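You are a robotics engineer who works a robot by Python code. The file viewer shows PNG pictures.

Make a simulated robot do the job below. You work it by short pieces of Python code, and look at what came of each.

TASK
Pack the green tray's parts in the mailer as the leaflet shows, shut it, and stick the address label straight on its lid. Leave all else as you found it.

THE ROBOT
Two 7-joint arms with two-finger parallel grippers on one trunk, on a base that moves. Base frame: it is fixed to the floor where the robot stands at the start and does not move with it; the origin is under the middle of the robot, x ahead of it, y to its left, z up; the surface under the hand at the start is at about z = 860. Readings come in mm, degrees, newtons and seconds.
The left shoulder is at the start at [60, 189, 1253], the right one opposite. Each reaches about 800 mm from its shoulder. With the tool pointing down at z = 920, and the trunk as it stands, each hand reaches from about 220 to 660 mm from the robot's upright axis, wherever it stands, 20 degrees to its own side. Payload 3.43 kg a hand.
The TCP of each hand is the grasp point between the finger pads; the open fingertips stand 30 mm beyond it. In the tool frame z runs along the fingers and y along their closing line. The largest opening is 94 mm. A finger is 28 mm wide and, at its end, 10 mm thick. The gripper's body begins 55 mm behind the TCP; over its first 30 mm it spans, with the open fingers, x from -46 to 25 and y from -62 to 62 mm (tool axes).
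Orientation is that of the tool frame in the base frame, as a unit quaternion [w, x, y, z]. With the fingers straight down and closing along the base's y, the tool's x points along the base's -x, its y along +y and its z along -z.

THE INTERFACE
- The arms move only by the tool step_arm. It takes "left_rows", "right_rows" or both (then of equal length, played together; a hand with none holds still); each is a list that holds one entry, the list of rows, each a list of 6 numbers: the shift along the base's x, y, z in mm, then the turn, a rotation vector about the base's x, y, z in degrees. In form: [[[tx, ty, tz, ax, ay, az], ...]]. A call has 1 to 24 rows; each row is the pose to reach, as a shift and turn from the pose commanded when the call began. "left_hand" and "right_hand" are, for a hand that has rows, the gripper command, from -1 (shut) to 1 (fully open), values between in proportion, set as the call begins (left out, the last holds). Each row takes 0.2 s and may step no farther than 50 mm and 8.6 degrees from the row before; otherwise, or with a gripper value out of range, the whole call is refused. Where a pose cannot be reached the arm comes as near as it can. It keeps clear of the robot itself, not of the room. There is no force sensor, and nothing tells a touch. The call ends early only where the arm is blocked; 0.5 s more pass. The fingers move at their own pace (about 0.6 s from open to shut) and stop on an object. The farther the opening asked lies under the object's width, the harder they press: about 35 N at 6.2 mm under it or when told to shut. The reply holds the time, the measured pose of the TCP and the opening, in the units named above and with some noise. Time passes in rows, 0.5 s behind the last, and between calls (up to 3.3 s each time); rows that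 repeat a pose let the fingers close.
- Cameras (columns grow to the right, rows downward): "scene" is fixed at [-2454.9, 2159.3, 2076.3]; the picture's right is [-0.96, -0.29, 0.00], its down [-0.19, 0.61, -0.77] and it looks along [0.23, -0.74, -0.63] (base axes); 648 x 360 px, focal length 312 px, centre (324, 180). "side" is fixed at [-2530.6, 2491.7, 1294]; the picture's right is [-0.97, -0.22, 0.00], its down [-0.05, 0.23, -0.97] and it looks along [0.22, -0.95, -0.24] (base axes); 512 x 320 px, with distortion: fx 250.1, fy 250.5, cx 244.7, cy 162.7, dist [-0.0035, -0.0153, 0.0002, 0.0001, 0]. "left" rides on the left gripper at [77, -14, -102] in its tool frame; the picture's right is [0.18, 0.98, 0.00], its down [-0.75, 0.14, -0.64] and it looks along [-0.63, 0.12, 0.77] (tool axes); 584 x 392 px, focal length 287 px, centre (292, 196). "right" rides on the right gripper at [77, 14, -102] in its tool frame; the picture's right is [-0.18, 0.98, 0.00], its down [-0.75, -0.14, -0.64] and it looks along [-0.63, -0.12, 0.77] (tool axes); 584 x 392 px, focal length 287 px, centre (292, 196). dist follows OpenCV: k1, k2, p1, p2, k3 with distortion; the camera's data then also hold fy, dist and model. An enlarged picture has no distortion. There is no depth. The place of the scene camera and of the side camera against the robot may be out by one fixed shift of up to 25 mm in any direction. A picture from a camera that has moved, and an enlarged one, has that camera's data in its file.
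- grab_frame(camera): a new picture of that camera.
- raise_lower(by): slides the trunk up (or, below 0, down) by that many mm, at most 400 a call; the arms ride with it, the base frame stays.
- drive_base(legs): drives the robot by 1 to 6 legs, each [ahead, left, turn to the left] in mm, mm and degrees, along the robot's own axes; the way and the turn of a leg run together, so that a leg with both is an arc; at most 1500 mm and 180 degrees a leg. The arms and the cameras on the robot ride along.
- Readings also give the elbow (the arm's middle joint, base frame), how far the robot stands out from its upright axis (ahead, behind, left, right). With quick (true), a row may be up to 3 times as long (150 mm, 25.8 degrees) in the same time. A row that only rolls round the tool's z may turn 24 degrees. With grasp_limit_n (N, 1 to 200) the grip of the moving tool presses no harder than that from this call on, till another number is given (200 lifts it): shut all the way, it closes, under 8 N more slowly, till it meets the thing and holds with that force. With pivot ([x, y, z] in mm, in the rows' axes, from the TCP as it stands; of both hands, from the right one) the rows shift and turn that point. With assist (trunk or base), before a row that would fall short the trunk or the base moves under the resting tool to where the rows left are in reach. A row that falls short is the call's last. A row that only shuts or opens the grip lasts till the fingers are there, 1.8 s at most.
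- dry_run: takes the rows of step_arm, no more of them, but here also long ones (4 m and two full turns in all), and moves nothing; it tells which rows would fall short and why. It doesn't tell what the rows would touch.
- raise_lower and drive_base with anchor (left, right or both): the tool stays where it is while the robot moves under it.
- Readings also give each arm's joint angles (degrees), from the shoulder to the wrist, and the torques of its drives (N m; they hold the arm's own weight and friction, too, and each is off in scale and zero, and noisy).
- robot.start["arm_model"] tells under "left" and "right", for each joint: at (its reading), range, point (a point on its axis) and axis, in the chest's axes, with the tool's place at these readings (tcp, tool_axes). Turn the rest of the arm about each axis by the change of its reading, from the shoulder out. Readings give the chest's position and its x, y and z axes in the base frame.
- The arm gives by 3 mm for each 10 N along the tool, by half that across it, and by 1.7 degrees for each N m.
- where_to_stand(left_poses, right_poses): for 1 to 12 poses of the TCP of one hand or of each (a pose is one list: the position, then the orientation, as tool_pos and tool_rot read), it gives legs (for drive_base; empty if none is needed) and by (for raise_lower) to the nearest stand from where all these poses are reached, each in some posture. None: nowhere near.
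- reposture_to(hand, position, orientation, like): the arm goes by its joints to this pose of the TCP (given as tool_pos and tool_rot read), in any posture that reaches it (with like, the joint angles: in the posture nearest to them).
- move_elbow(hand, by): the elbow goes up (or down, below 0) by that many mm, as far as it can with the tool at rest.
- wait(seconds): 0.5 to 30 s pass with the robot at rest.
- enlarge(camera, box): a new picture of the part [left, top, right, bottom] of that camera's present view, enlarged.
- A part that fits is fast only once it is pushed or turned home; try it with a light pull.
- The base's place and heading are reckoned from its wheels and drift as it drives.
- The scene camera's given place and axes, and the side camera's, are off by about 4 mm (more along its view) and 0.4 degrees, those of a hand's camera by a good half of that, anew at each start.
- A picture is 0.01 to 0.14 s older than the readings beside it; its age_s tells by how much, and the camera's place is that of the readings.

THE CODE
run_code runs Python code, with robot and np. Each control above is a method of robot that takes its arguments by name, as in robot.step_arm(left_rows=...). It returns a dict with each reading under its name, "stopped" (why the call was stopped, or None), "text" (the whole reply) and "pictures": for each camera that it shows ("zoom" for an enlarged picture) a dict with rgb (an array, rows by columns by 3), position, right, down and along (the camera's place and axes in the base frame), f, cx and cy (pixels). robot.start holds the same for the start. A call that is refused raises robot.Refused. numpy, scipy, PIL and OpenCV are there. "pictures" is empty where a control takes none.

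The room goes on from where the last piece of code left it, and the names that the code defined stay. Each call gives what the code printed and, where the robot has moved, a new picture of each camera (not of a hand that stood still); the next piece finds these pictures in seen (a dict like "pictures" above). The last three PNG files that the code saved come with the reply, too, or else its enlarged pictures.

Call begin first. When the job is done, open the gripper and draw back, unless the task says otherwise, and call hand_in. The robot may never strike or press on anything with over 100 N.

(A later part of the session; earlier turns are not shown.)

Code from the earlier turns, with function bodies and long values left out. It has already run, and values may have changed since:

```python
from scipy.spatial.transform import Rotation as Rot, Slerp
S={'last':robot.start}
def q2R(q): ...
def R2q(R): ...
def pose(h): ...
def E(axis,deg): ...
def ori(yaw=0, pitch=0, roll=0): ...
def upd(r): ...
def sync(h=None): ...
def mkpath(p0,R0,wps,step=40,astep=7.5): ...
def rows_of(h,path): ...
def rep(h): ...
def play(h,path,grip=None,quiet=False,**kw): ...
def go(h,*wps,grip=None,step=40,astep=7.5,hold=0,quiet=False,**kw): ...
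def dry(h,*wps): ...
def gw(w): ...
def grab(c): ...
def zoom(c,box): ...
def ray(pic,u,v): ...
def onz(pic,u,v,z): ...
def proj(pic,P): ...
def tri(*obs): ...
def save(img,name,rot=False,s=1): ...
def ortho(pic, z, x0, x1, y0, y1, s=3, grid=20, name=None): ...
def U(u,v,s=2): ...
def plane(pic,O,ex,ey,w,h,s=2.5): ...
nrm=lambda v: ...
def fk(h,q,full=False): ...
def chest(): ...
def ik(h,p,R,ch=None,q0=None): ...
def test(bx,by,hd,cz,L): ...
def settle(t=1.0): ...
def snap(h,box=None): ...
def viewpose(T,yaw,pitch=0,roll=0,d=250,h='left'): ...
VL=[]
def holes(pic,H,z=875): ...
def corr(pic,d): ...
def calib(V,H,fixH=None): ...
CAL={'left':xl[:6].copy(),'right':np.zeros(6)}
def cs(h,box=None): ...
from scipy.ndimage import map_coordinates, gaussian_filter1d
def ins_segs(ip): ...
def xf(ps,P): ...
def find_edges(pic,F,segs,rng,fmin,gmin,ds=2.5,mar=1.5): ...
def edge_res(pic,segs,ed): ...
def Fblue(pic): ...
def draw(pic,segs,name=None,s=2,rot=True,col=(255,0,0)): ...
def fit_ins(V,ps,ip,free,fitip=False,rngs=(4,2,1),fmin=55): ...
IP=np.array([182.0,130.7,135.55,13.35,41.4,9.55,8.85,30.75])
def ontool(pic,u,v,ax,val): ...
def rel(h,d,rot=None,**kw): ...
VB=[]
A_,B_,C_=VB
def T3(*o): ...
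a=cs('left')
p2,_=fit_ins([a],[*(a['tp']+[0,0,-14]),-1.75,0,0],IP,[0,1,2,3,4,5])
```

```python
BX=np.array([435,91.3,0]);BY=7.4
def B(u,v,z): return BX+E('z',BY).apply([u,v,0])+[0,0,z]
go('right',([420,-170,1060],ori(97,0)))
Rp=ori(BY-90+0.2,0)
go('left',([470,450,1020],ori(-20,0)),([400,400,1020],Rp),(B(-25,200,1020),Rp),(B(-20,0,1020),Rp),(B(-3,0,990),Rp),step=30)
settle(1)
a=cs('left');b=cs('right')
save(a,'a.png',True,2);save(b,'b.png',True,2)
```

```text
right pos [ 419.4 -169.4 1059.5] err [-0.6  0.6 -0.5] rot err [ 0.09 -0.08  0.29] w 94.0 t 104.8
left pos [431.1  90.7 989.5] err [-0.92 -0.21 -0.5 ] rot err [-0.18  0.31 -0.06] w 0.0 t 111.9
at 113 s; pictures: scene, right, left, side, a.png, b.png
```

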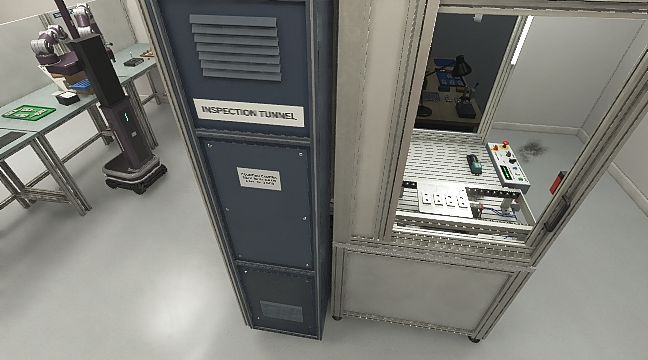

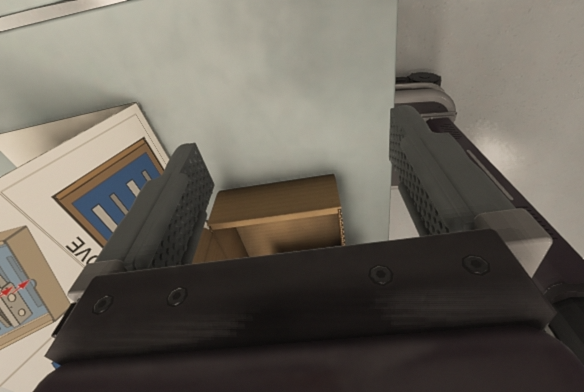

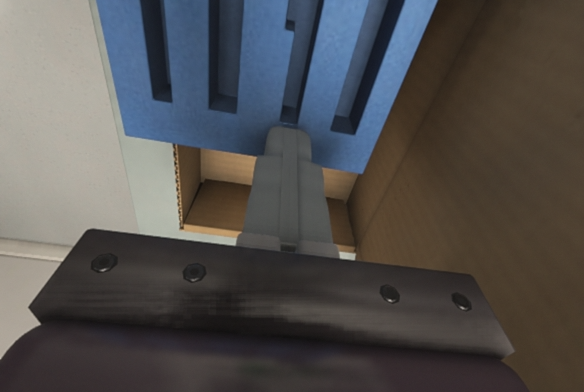

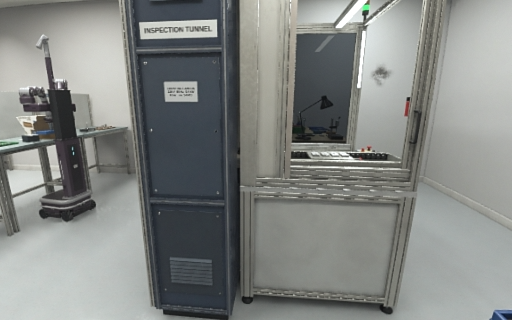

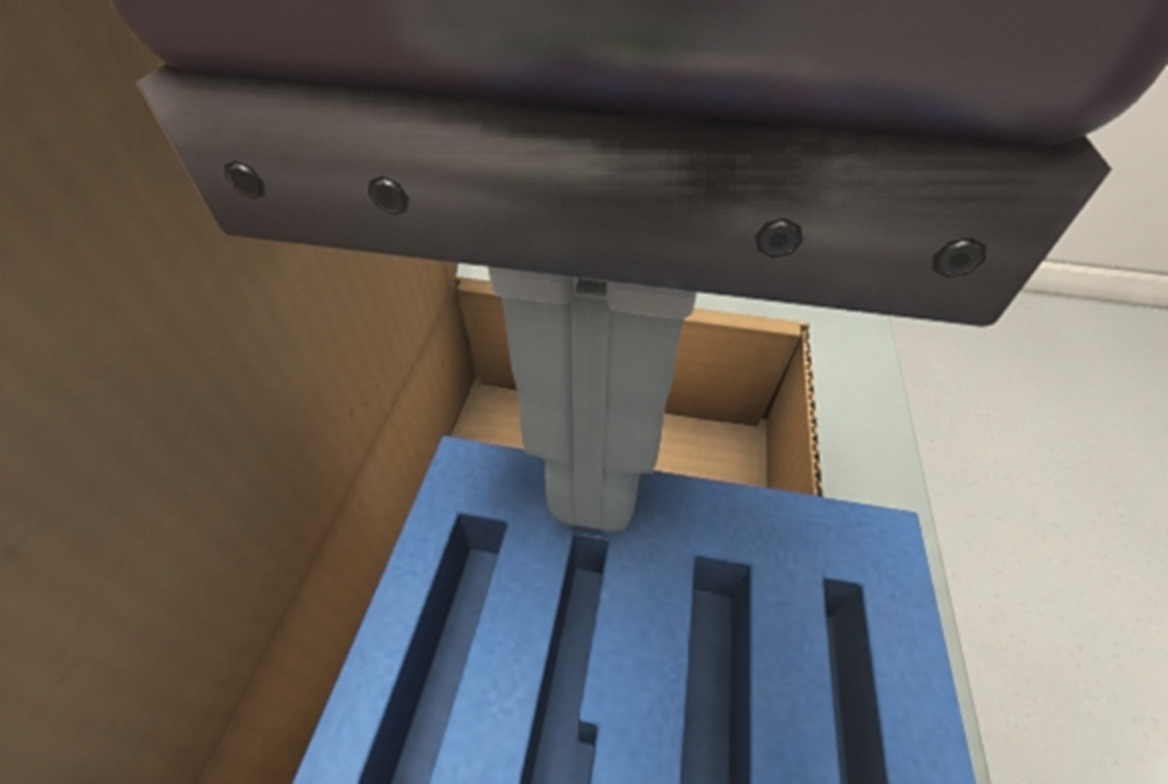

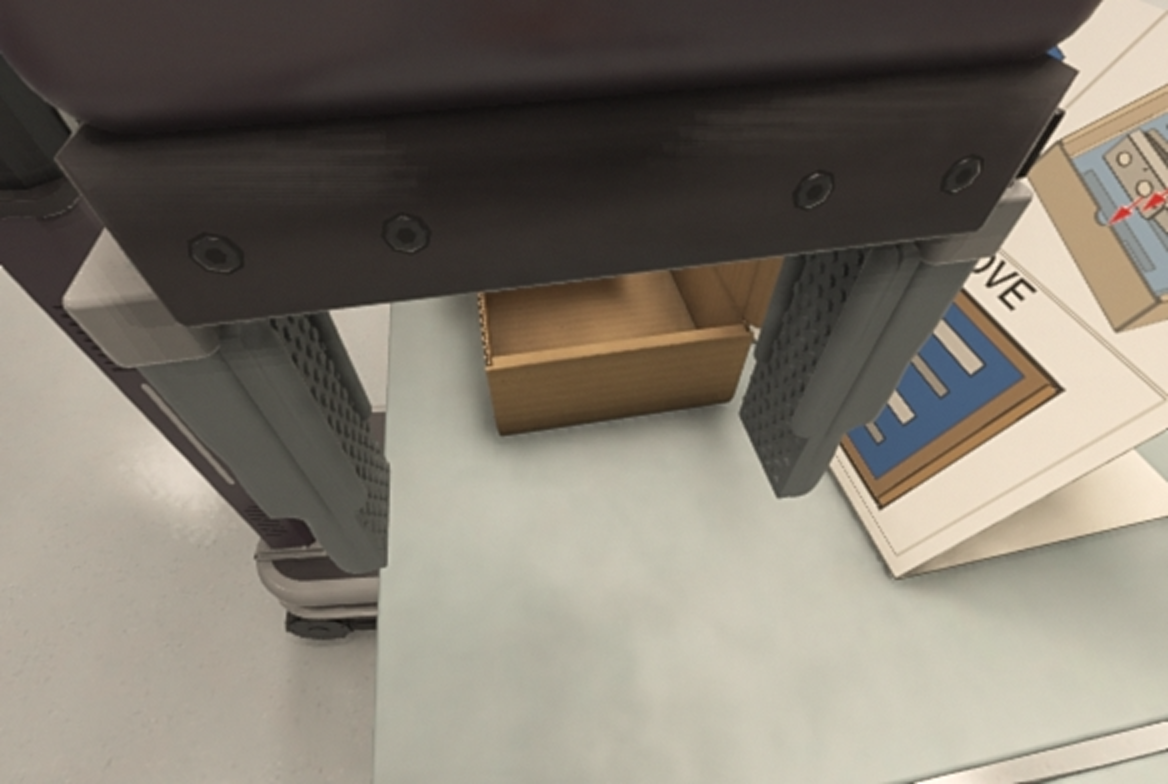

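```python
p2,_=fit_ins([a],[*B(-17,62,958),BY-90,0,0],IP,[0,1,2,3,4,5],rngs=(8,6,4,2,1))
draw(a,xf(p2,ins_segs(IP)),'a.png')
go('right',([400,-170,1060],ori(97,25)))
settle(.5);b=cs('right');draw(b,xf(p2,ins_segs(IP)),'b.png')
save(zoom('side',[10,100,80,145]),'c.png',False,2)
```

```text
ins [401.41 166.9  952.92 -82.93   1.14  -0.13] n [243] med 0.07 
right pos [ 399.2 -169.9 1060.9] err [-0.8  0.1  0.9] rot err [ 0.23 -0.28  0.33] w 94.0 t 114.3
at 115 s; pictures: scene, right, side, a.png, b.png, c.png
```

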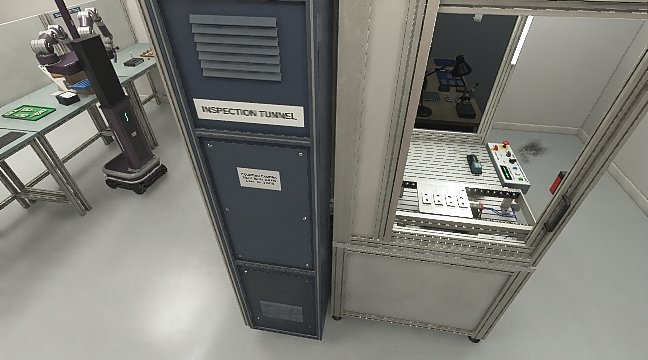

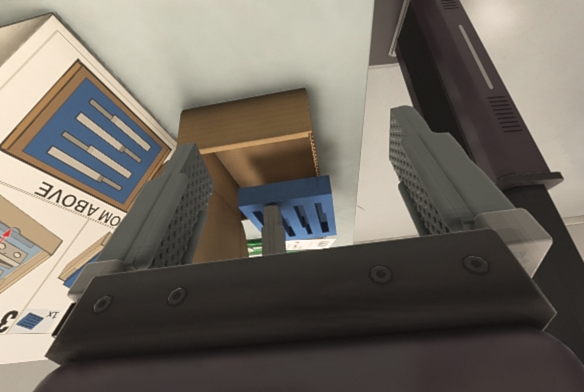

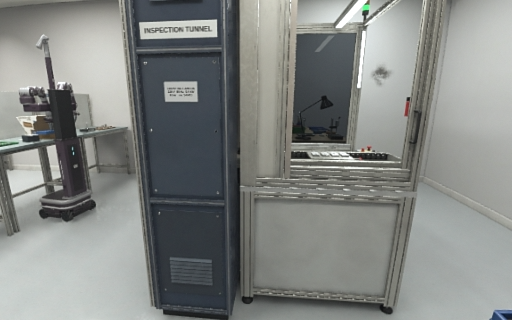

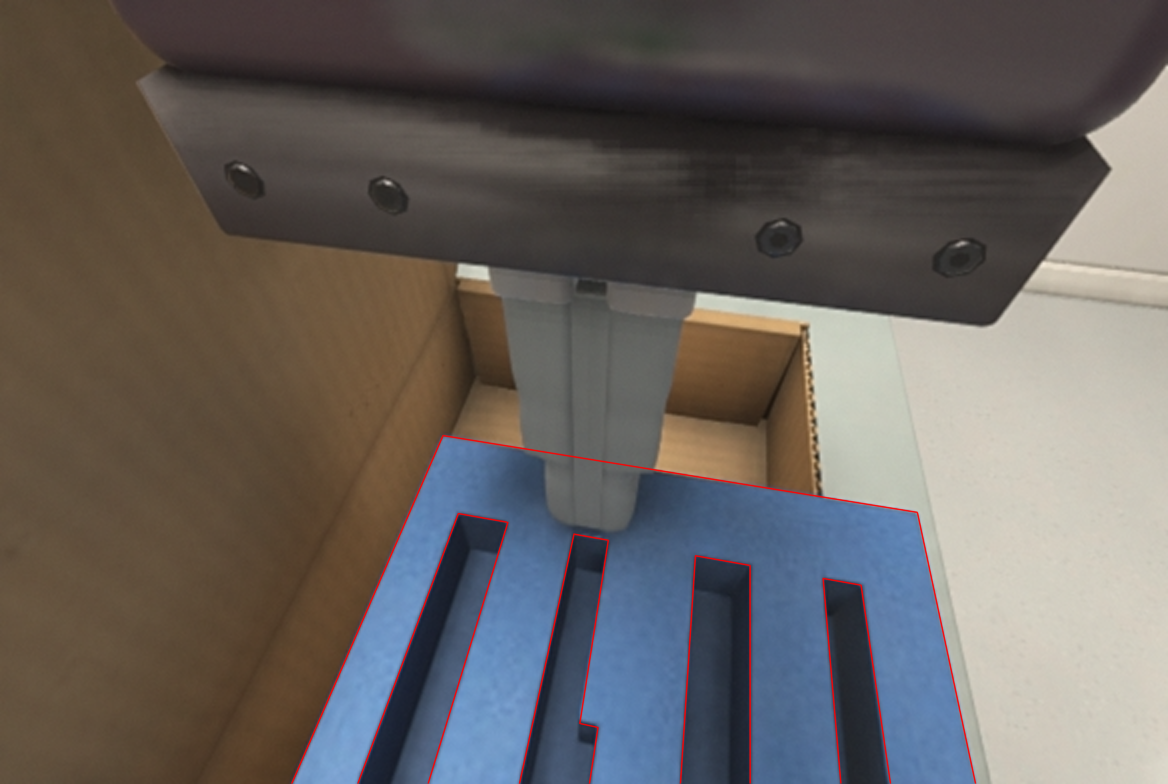

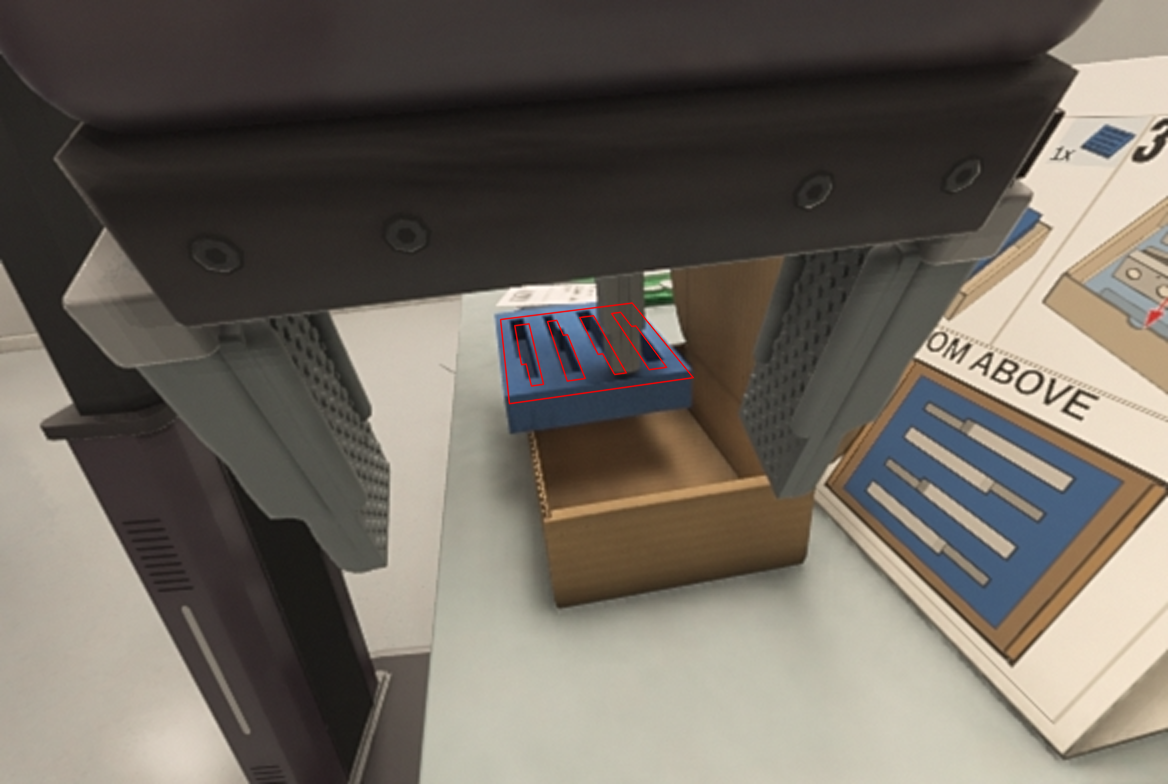

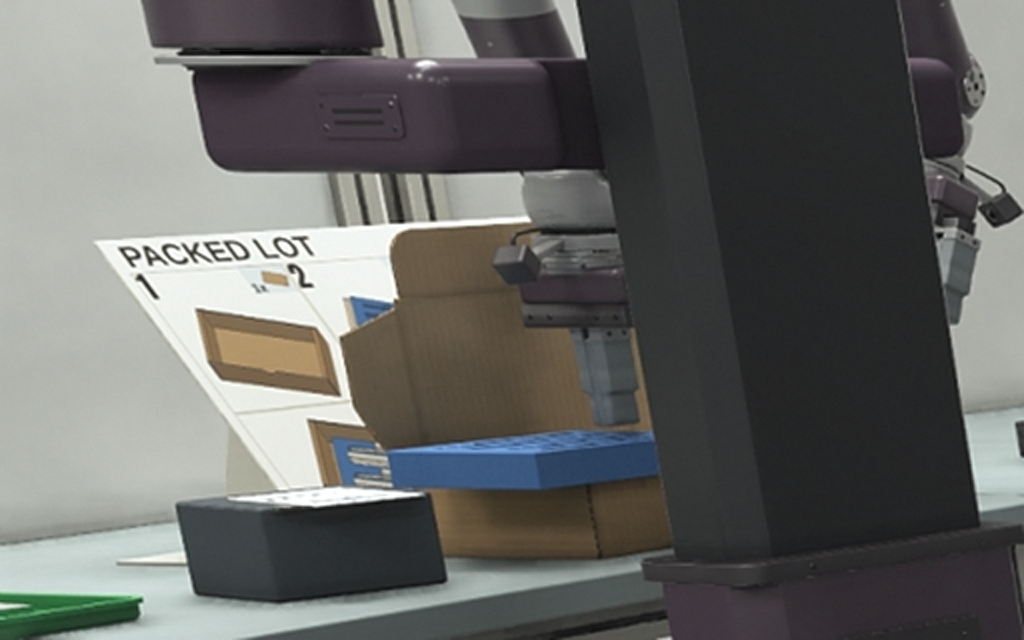

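```python
rel('left',[0,0,12])
Rq=ori(p2[3],0)
go('left',([p2[0],p2[1],1000],Rq),([p2[0],p2[1],989],Rq),grip=gw(21),step=20)
settle(1.5);a=cs('left');p3,_=fit_ins([a],p2,IP,[0,1,2,3,4,5]);print('rel tool',a['tR'].inv().apply(p3[:3]-a['tp']))
print(S['last']['left_joint torques'])
b=cs('left',[200,40,380,200]);draw(b,xf(p3,ins_segs(IP)),'a.png');
```

```text
left pos [ 430.    89.5 1002.7] err [-2.02 -1.41  0.7 ] rot err [-0.17  0.15  0.1 ] w 0.0 t 115.3
left pos [400.6 166.8 990.4] err [-0.81 -0.1   1.4 ] rot err [-0.25  0.07  0.31] w 21.1 t 116.9
ins [401.09 170.2  952.5  -82.75   0.96  -0.3 ] n [365] med 0.07 
rel tool [ 3.72  1.32 37.38]
[0.2, -18.8, -6.26, -1.36, 0.02, -0.01, -0.07]
at 118 s; pictures: scene, left, side, a.png
```

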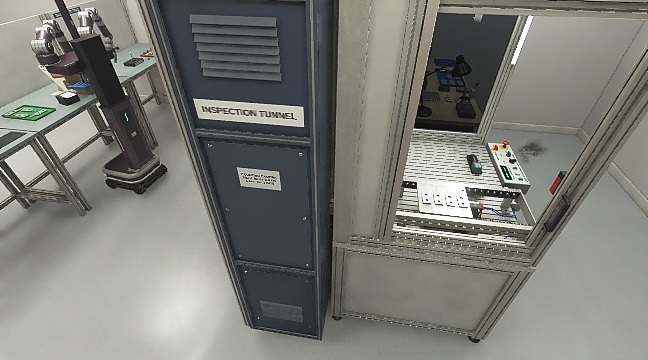

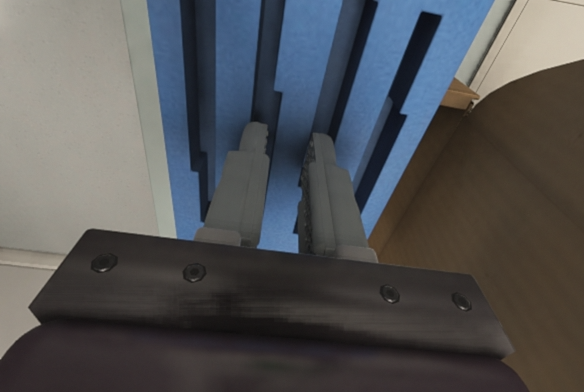

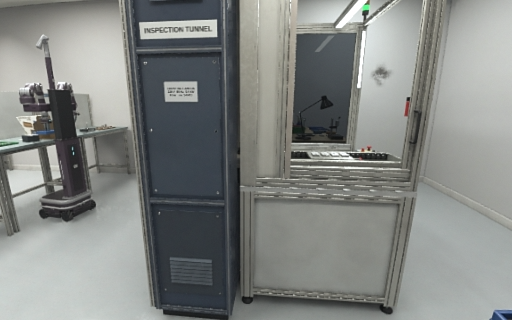

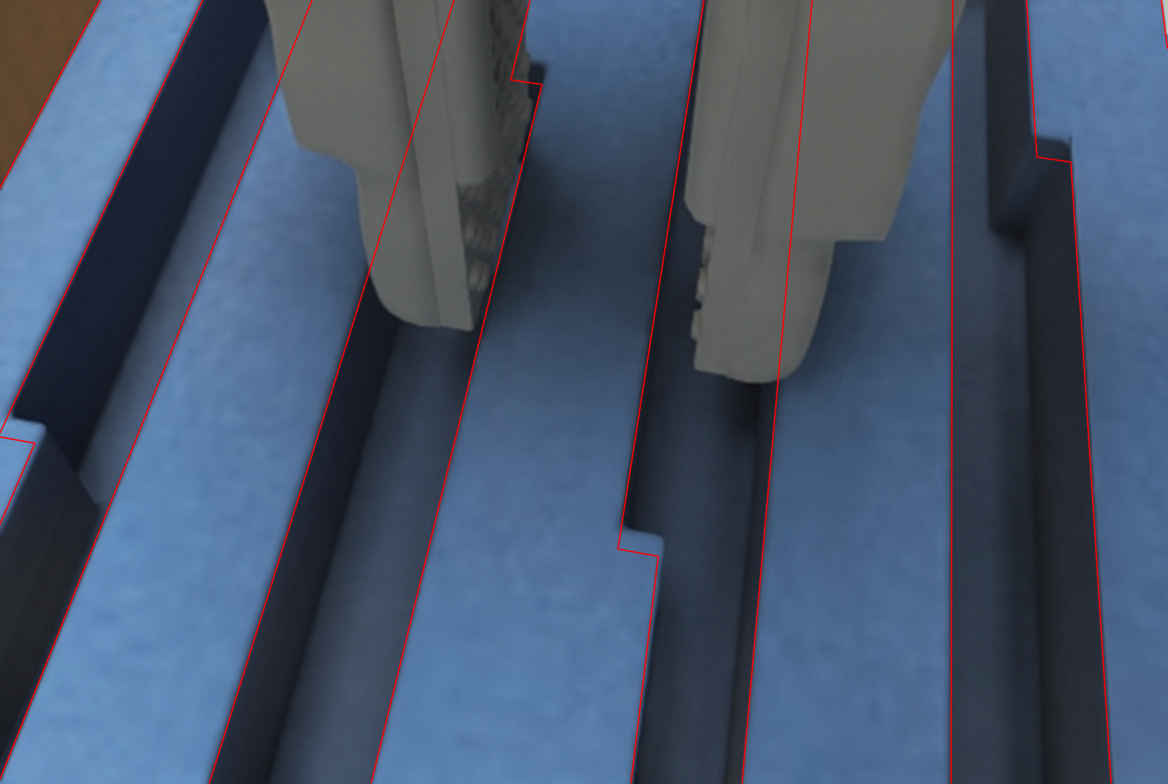

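```python
import inspect
def find_edges(pic,F,segs,rng,fmin,gmin,ds=2.5,mar0=1.5):
    out=[]
    for k,(A,B_) in enumerate(segs):
        Ln=np.linalg.norm(B_-A)
        ts=np.arange(mar0,Ln-mar0+.01,ds) if Ln>7 else Ln*np.array([.35,.5,.65])
        for t in ts:
            P=A+(B_-A)*t/Ln
            dep=(P-pic['position'])@pic['along']
            if dep<20: continue
            uv=proj(pic,P);tg=nrm(proj(pic,P+(B_-A)/Ln)-uv)
            n=np.array([tg[1],-tg[0]])
            R_=max(3,rng*pic['f']/dep)
            s=np.arange(-R_-3,R_+3.01,.5);q=uv+s[:,None]*n
            if q.min()<1 or q[:,0].max()>F.shape[1]-1 or q[:,1].max()>F.shape[0]-1: continue
            v=np.mean([map_coordinates(F,[q[:,1]+o*tg[1]-.5,q[:,0]+o*tg[0]-.5],order=1) for o in(-1,0,1)],0)
            g=gaussian_filter1d(v,1.5,order=1)*2
            i=6+np.argmax(g[6:-6])
            if g[i]<gmin or v[min(i+5,len(v)-1)]<fmin or i in(6,len(g)-7): continue
            dn=g[i-1]-2*g[i]+g[i+1];o=0.5*(g[i-1]-g[i+1])/dn if dn<0 else 0
            out.append((k,uv+(s[i]+o*.5)*n,dep/pic['f']))
    return out
rel('left',[1.3,0.2,-4],hold=1)
settle(1);a=cs('left');p3,_=fit_ins([a],p2,IP,[0,1,2,3,4,5]);d=a['tR'].inv().apply(p3[:3]-a['tp']);print('rel tool',d)
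if abs(d[1])<0.9:
    rel('left',[0,0,-(d[2]-12)],step=5)
    settle(1);a=cs('left');p3,_=fit_ins([a],p2,IP,[0,1,2,3,4,5]);d=a['tR'].inv().apply(p3[:3]-a['tp']);print('rel tool',d)
b=cs('left',[200,40,380,200]);draw(b,xf(p3,ins_segs(IP)),'a.png');
```

```text
left pos [401.1 166.6 985. ] err [-1.61 -0.5   0.  ] rot err [-0.25  0.07  0.31] w 21.1 t 118.9
ins [401.45 166.96 953.81 -82.74   0.86  -0.08] n [371] med 0.08 
rel tool [ 0.42  0.64 31.29]
left pos [401.5 166.6 966.2] err [-1.21 -0.5   0.49] rot err [-0.25  0.07  0.31] w 21.1 t 121.0
ins [403.18 167.81 954.1  -82.77   0.86  -0.13] n [320] med 0.07 
rel tool [ 0.9   2.13 12.4 ]
at 122 s; pictures: scene, left, side, a.png
```

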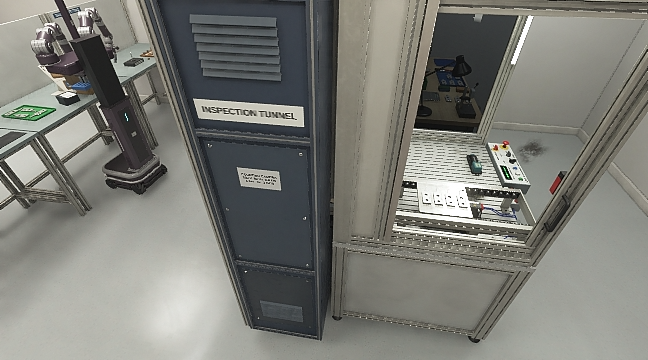

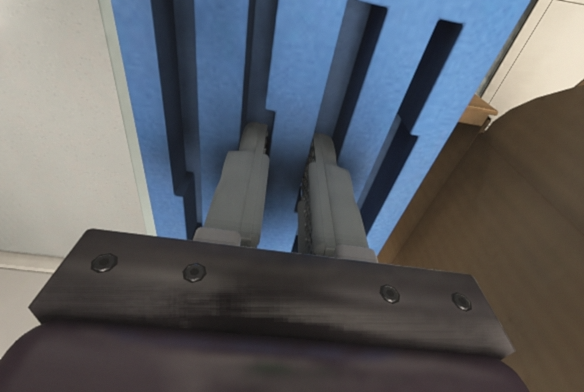

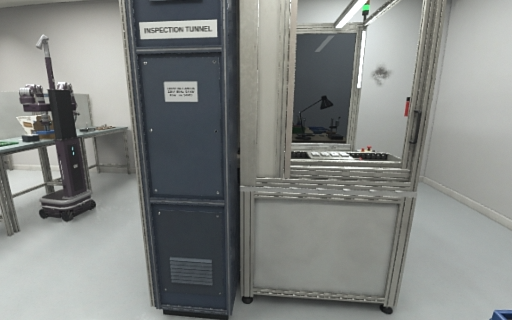

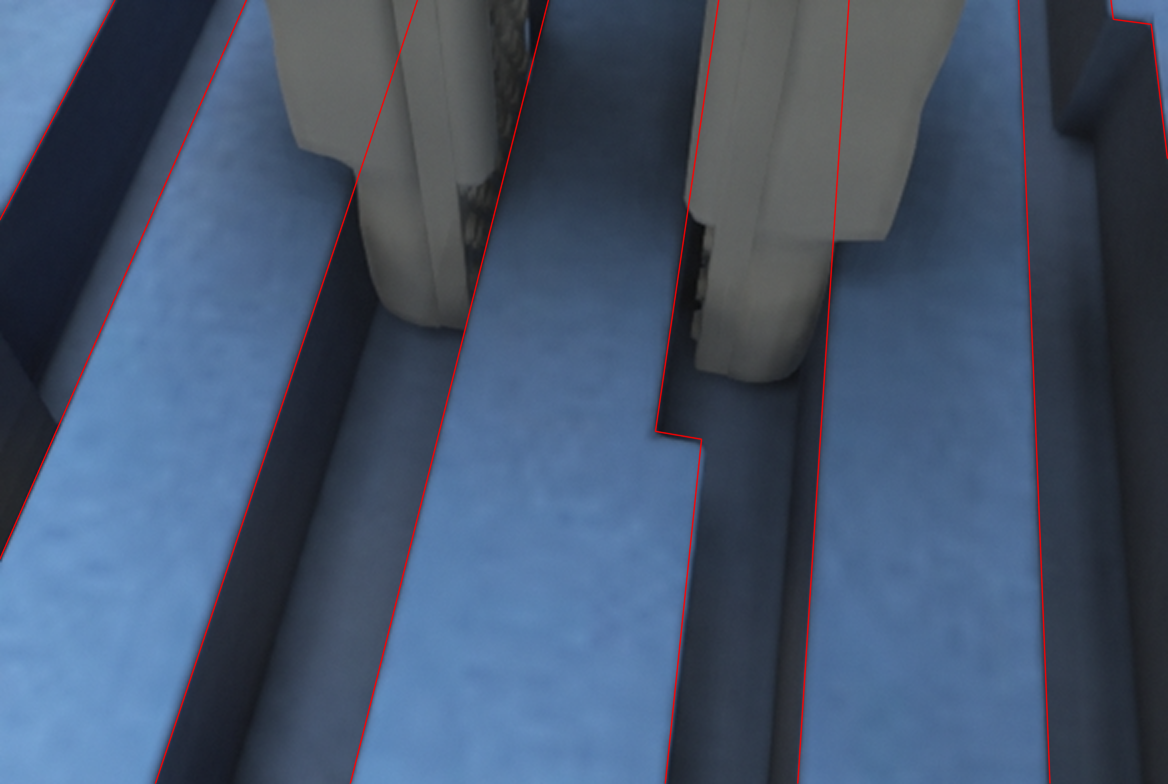

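```python
def camR(p): return Rot.from_matrix(np.stack([p['right'],p['down'],p['along']],1))
pp=np.array([v[0]['tR'].inv().apply(v[0]['position']-v[0]['tp']) for v in VL]);print(pp.mean(0),pp.std(0))
RR=Rot.concatenate([v[0]['tR'].inv()*camR(v[0]) for v in VL]);print(RR.mean().as_matrix().T*100,np.degrees((RR*RR.mean().inv()).as_rotvec()).std(0))
s0=robot.start
for h in('left','right'):
    p=s0['pictures'][h];R=q2R(s0[h+'_tool_rot']);print(R.inv().apply(p['position']-s0[h+'_tool_pos']),(R.inv()*camR(p)).as_matrix().T*100)
```

```text
[  76.68  -14.72 -102.66] [0.77 1.06 0.58]
[[ 18.33  98.31  -0.03]
 [-75.37  14.03 -64.21]
 [-63.12  11.79  76.66]] [0.1  0.08 0.08]
[  76.5   -13.71 -102.97] [[ 18.45  98.28  -0.26]
 [-75.48  14.   -64.09]
 [-62.95  12.02  76.77]]
[  76.59   14.39 -103.58] [[-18.34  98.3   -0.02]
 [-75.58 -14.12 -63.94]
 [-62.86 -11.71  76.89]]
at 122 s; pictures: none, as the robot has not moved
```

```python
def mount(h):
    s=1 if h=='left' else -1
    M=np.array([[s*0.1835,0.983,0],[-0.7545,s*0.1408,-0.641],[-0.630,s*0.1177,0.7675]]).T
    return np.array([77,-14.2*s,-102.3]),Rot.from_matrix(M)
def snap(h,box=None):
    p=dict(grab(h) if box is None else zoom(h,box))
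    if h in('left','right'):
        mp,mR=mount(h);p['tR']=camR(p)*mR.inv();p['tp']=p['position']-p['tR'].apply(mp);p['h']=h
    return p
b=cs('left',[200,40,380,200])
print(ontool(b,*U(473,330),2,30),ontool(b,*U(695,368),2,30))
def insrel(h,p0):
    a=cs(h);p,_=fit_ins([a],p0,IP,[0,1,2,3,4,5]);d=a['tR'].inv().apply(p[:3]-a['tp']);print('rel tool',d,'w',S['last'][h+'_gripper_width']);return p,d
p3,d=insrel('left',p3)
rel('left',[0,0,0],grip=-1,grasp_limit_n=200,hold=4)
p3,d=insrel('left',p3);tq0=np.array(S['last']['left_joint torques'])
rel('left',[0,0,4],hold=1)
for i in range(3):
    p3,d=insrel('left',[*(pose('left')[0]-[0,0,d[2]]),*p3[3:]]);print(np.array(S['last']['left_joint torques'])-tq0);settle(1)
```

```text
[13.48 11.27 30.  ] [ 13.7  -10.94  30.  ]
ins [403.16 167.79 954.09 -82.77   0.86  -0.14] n [338] med 0.07 
rel tool [ 1.78  0.34 13.51] w 21.1
left pos [402.1 167.1 965.5] err [-0.61  0.   -0.21] rot err [-0.17  0.15  0.31] w 16.2 t 123.8
ins [402.53 167.71 954.05 -83.19   0.88  -0.12] n [350] med 0.08 
rel tool [ 1.09  0.1  13.55] w 16.2
left pos [402.  165.5 969.2] err [-0.71 -1.6  -0.51] rot err [-0.17  0.15  0.31] w 16.2 t 124.5
ins [402.37 165.82 956.54 -83.15   1.08  -0.26] n [344] med 0.07 
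rel tool [ 1.12  0.09 13.53] w 16.2
[ 0.01 -0.13 -0.09 -0.14 -0.06  0.07  0.01]
ins [402.45 165.69 956.46 -83.17   1.06  -0.26] n [347] med 0.07 
rel tool [ 1.12  0.08 13.53] w 16.2
[-0.08 -0.01  0.17 -0.14 -0.1  -0.01  0.02]
ins [402.43 165.7  956.45 -83.17   1.07  -0.26] n [344] med 0.07 
rel tool [ 1.13  0.08 13.54] w 16.2
[ 0.15  0.28  0.02  0.03 -0.08 -0.01  0.02]
at 128 s; pictures: scene, left, side, 183_zoom.png
```

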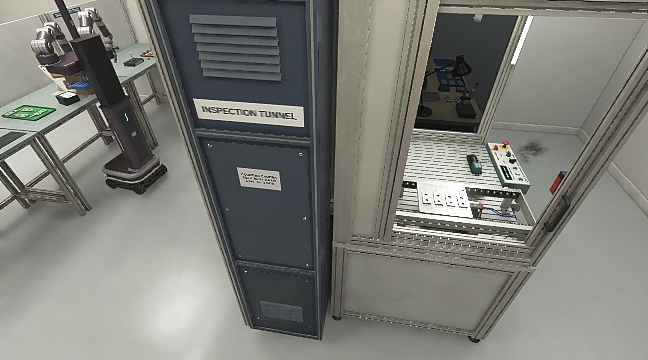

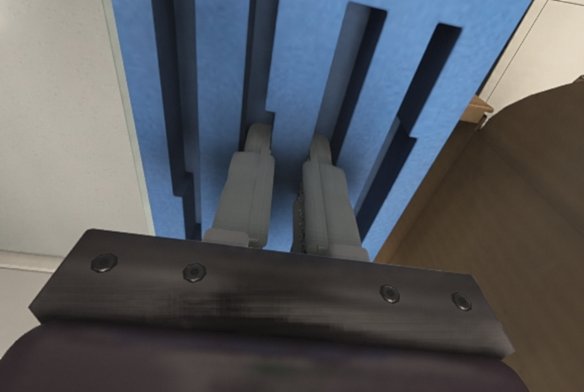

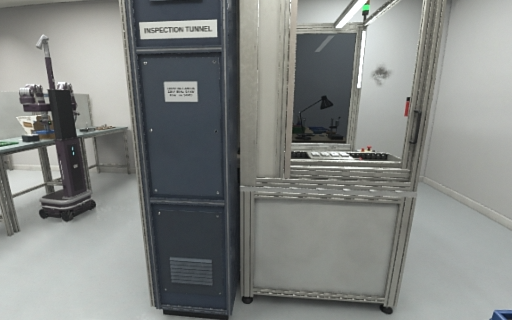

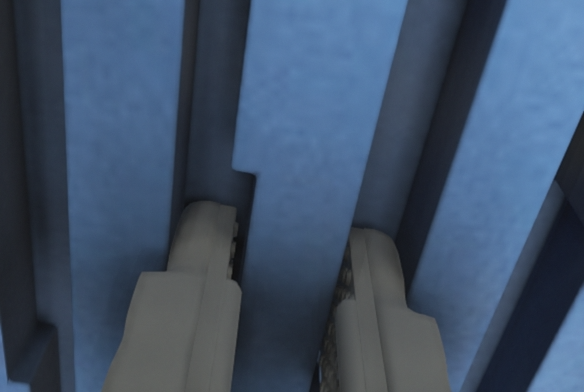

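```python
CAL['left'][1]-=0.15
Rp=ori(BY-90+0.3,0)
rel('left',[0,0,6],step=6)
go('left',(B(-3,0,976),Rp),step=10)
settle(1)
p3,d=insrel('left',[*(pose('left')[0]-[0,0,13.5]),BY-90,0,0])
a=cs('left');b=cs('right',[150,60,400,228])
ortho(a,927,320,560,-60,230,s=3.5,name='a.png');save(b,'b.png',True,2)
```

```text
left pos [402.8 166.8 976.5] err [ 0.09 -0.3   0.79] rot err [-0.25  0.07  0.31] w 16.2 t 128.1
left pos [431.4  90.4 975.8] err [-0.62 -0.51 -0.2 ] rot err [-0.23 -0.26  0.  ] w 16.2 t 130.3
ins [431.68  90.73 963.69 -82.57   0.94  -0.76] n [343] med 0.08 
rel tool [ 1.14 -0.07 13.54] w 16.2
at 131 s; pictures: scene, left, side, a.png, b.png
```

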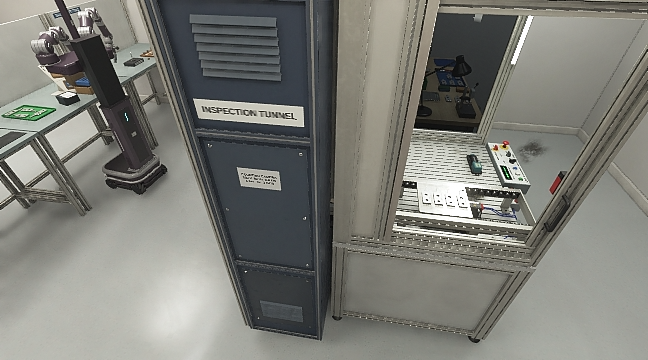

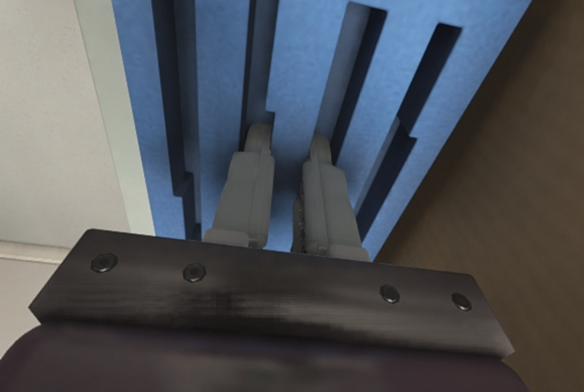

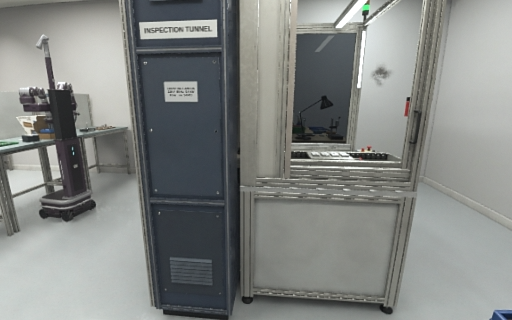

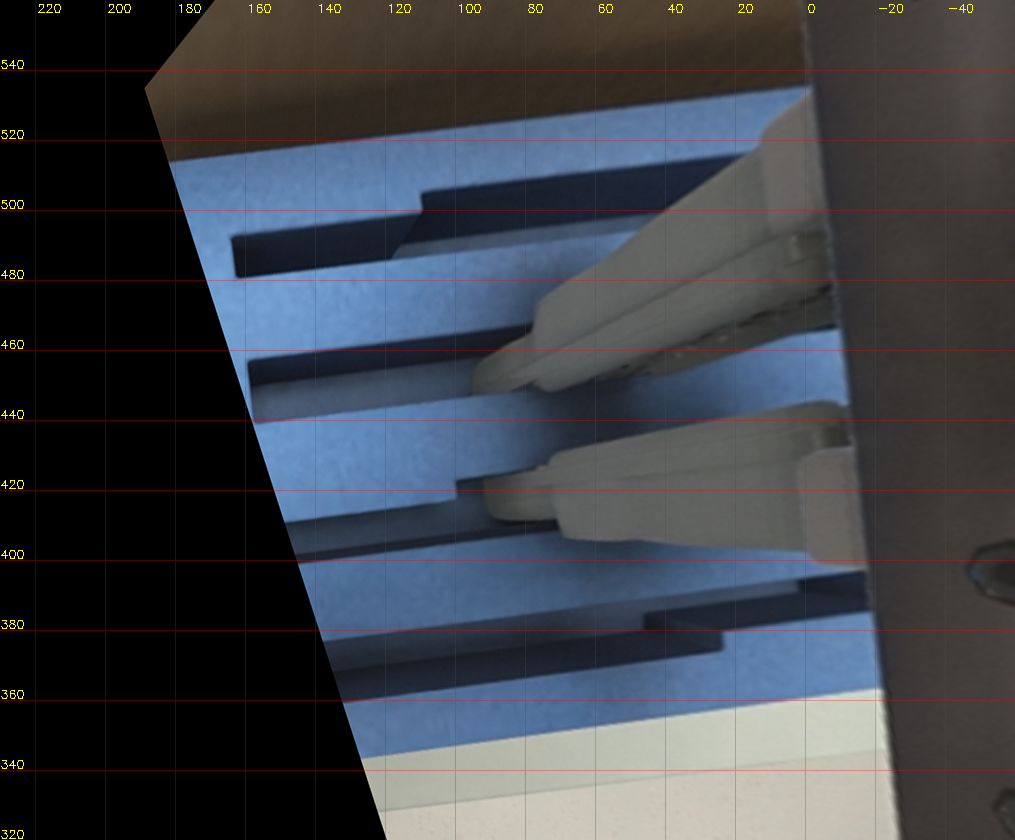

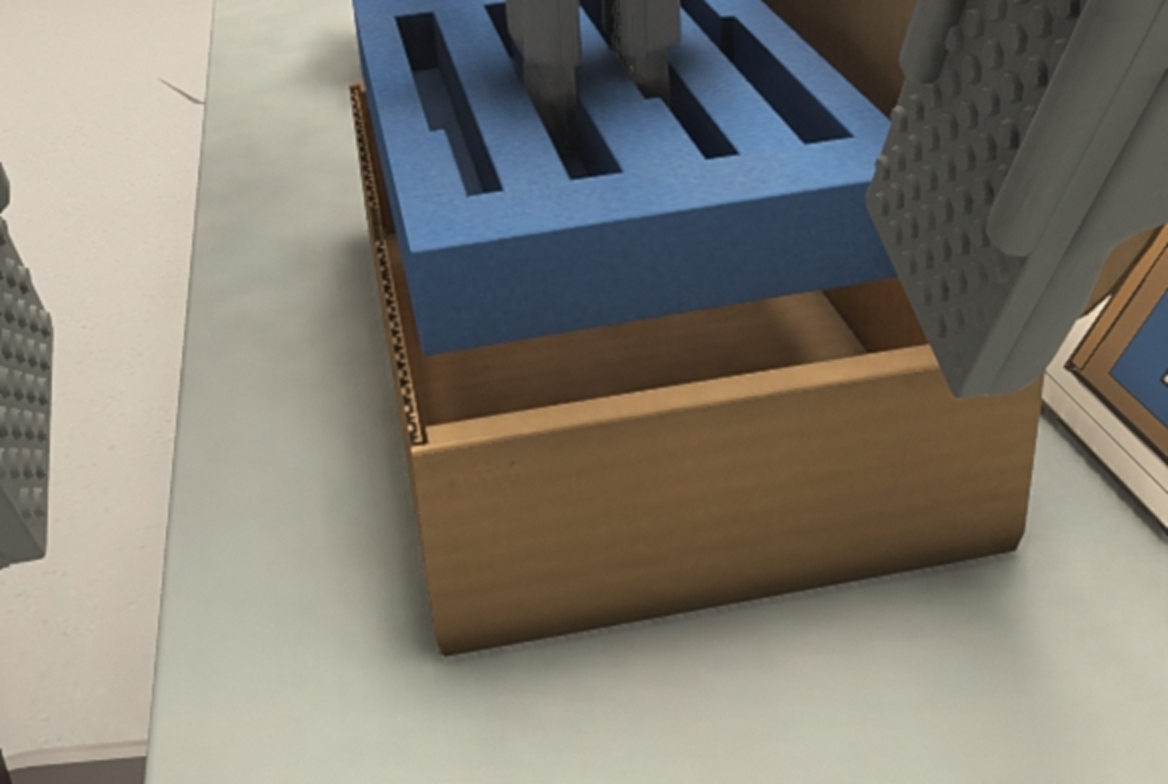

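```python
go('left',(B(0,0,965),Rp),(B(0,0,935),Rp),step=8)
settle(1)
p3,d=insrel('left',[*(pose('left')[0]-[0,0,13.5]),BY-90,0,0])
a=cs('left');b=cs('right',[150,60,400,228])
ortho(a,926,320,560,-60,230,s=3.5,name='a.png');save(b,'b.png',True,2)
```

```text
left pos [433.5  90.8 935.4] err [-1.5 -0.5  0.4] rot err [-0.23 -0.26  0.  ] w 16.2 t 132.9
ins [433.29  91.12 924.9  -82.59   0.81  -0.43] n [284] med 0.14 
rel tool [ 1.14  0.   13.35] w 16.2
at 134 s; pictures: scene, left, side, a.png, b.png
```

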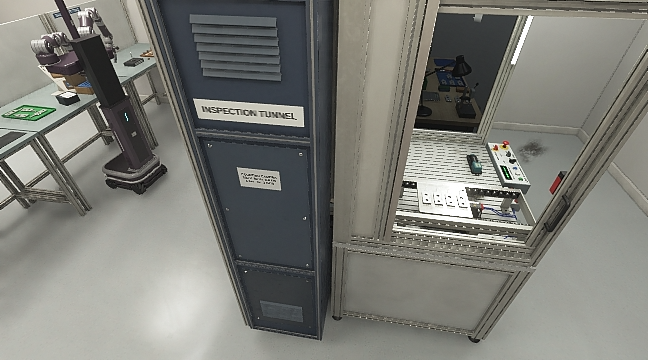

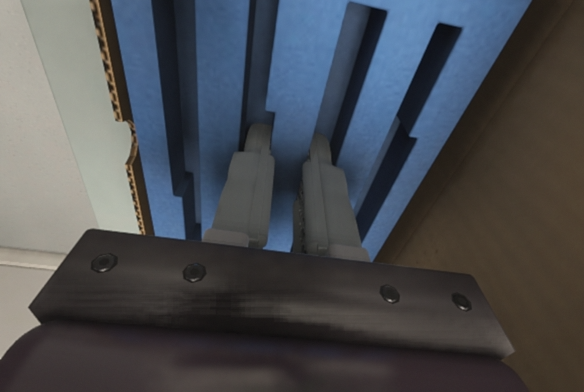

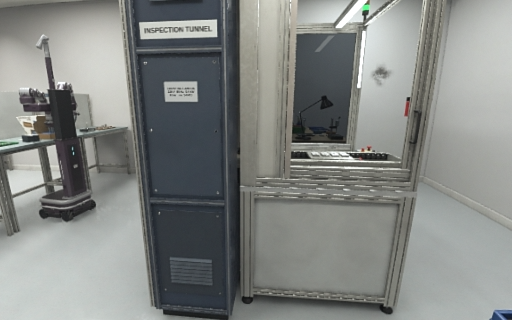

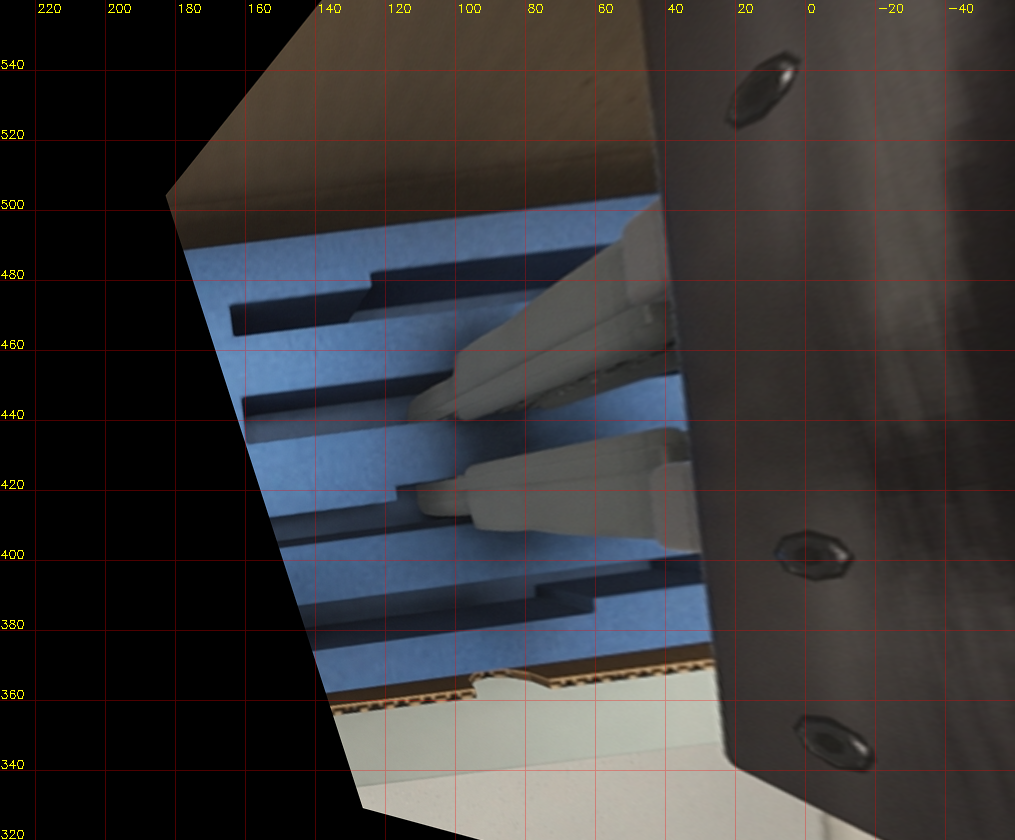

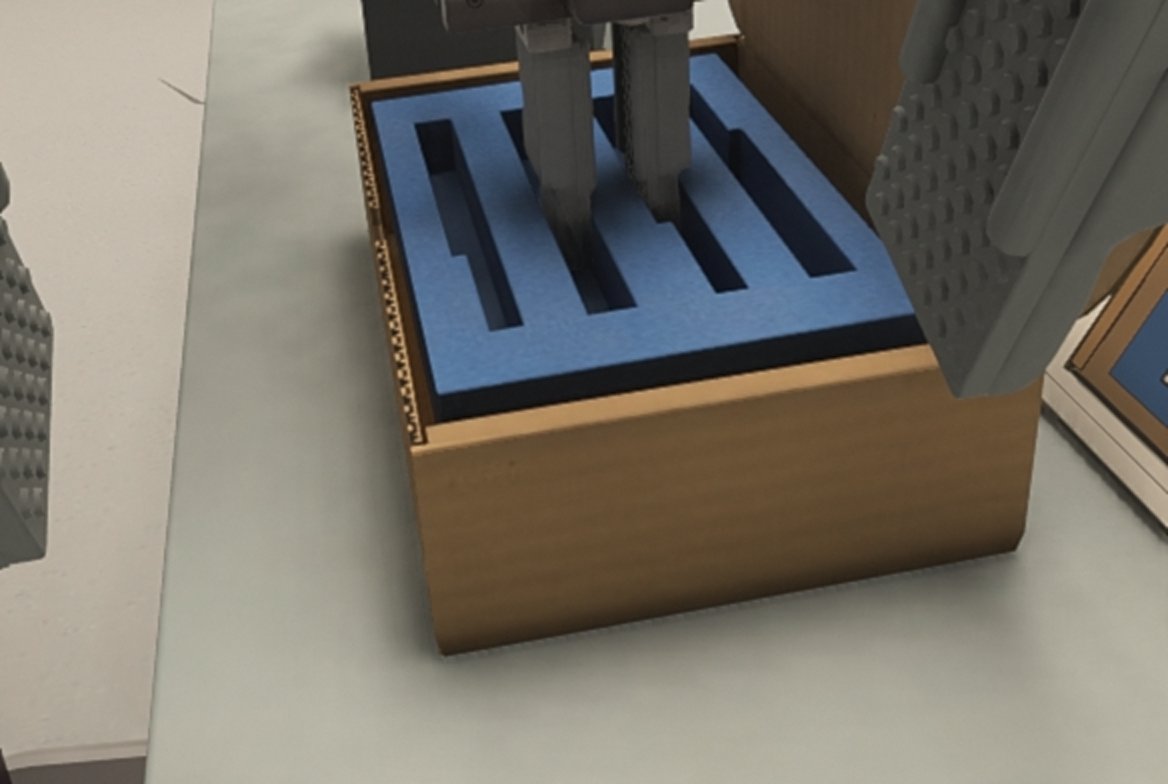

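```python
go('left',(B(3.5,2,930),Rp),(B(3.5,2,904),Rp),step=6)
settle(.5)
p3,d=insrel('left',[*(pose('left')[0]-[0,0,13.5]),BY-90,0,0])
```

```text
left pos [436.5  92.2 904.3] err [-1.71 -1.53  0.3 ] rot err [-0.4  -0.11 -0.16] w 16.2 t 135.6
ins [438.28  92.7  891.44 -82.54   0.87   0.11] n [176] med 0.14 
rel tool [ 1.11  0.02 13.39] w 16.2
at 136 s; pictures: scene, left, side
```

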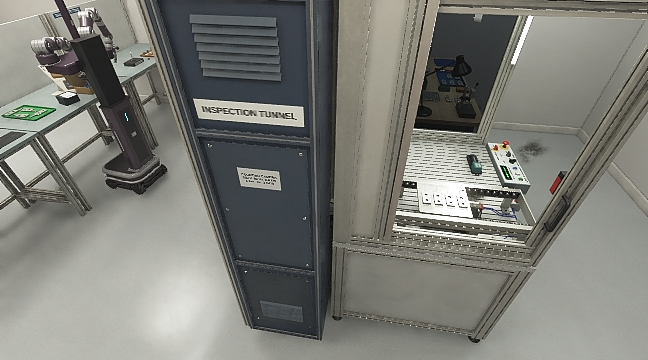

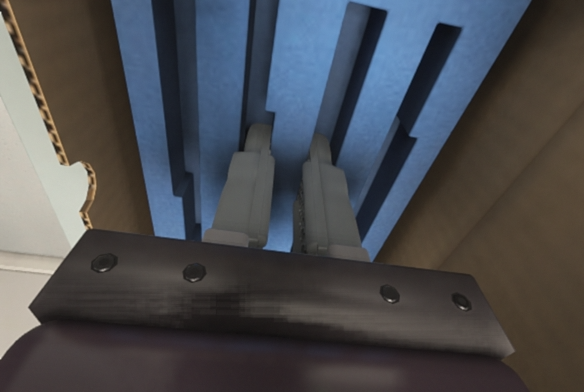

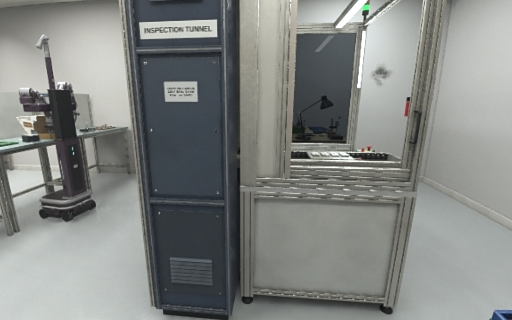

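```python
rel('left',[0,0,-0.5],grip=gw(21),hold=3)
p3,d=insrel('left',p3)
rel('left',[0,0,25],step=5)
p3,d=insrel('left',p3)
go('left',(B(-5,10,1000),Rp),(B(-15,60,1080),Rp),grip=None)
rel('left',[0,0,0],grip=1,hold=3)
settle(1)
aL=cs('left');pI,_=fit_ins([aL],p3,IP,[0,1,2,3,4,5]);draw(aL,xf(pI,ins_segs(IP)),'a.png');
```

```text
left pos [438.8  92.7 903.2] err [ 0.59 -1.03 -0.3 ] rot err [-0.32 -0.02  0.  ] w 21.6 t 137.3
ins [437.1   92.35 890.56 -82.54   0.4    0.42] n [155] med 0.13 
rel tool [ 0.87 -0.93 13.26] w 21.6
left pos [436.8  92.5 929.5] err [-1.41 -1.23  1.  ] rot err [-0.32 -0.02  0.  ] w 21.6 t 138.7
ins [436.54  93.39 891.99 -82.72   0.52   0.52] n [189] med 0.13 
rel tool [ 1.46  0.   38.27] w 21.6
left pos [ 409.9  148.4 1081. ] err [-2.5  -0.47  1.  ] rot err [-0.47 -0.19  0.  ] w 21.6 t 140.2
left pos [ 411.4  149.  1080.1] err [-1.    0.13  0.1 ] rot err [-0.25  0.06  0.17] w 93.6 t 141.5
ins [436.18  94.66 893.14 -82.83  -0.52  -0.2 ] n [593] med 0.11
at 143 s; pictures: scene, left, side, a.png
```

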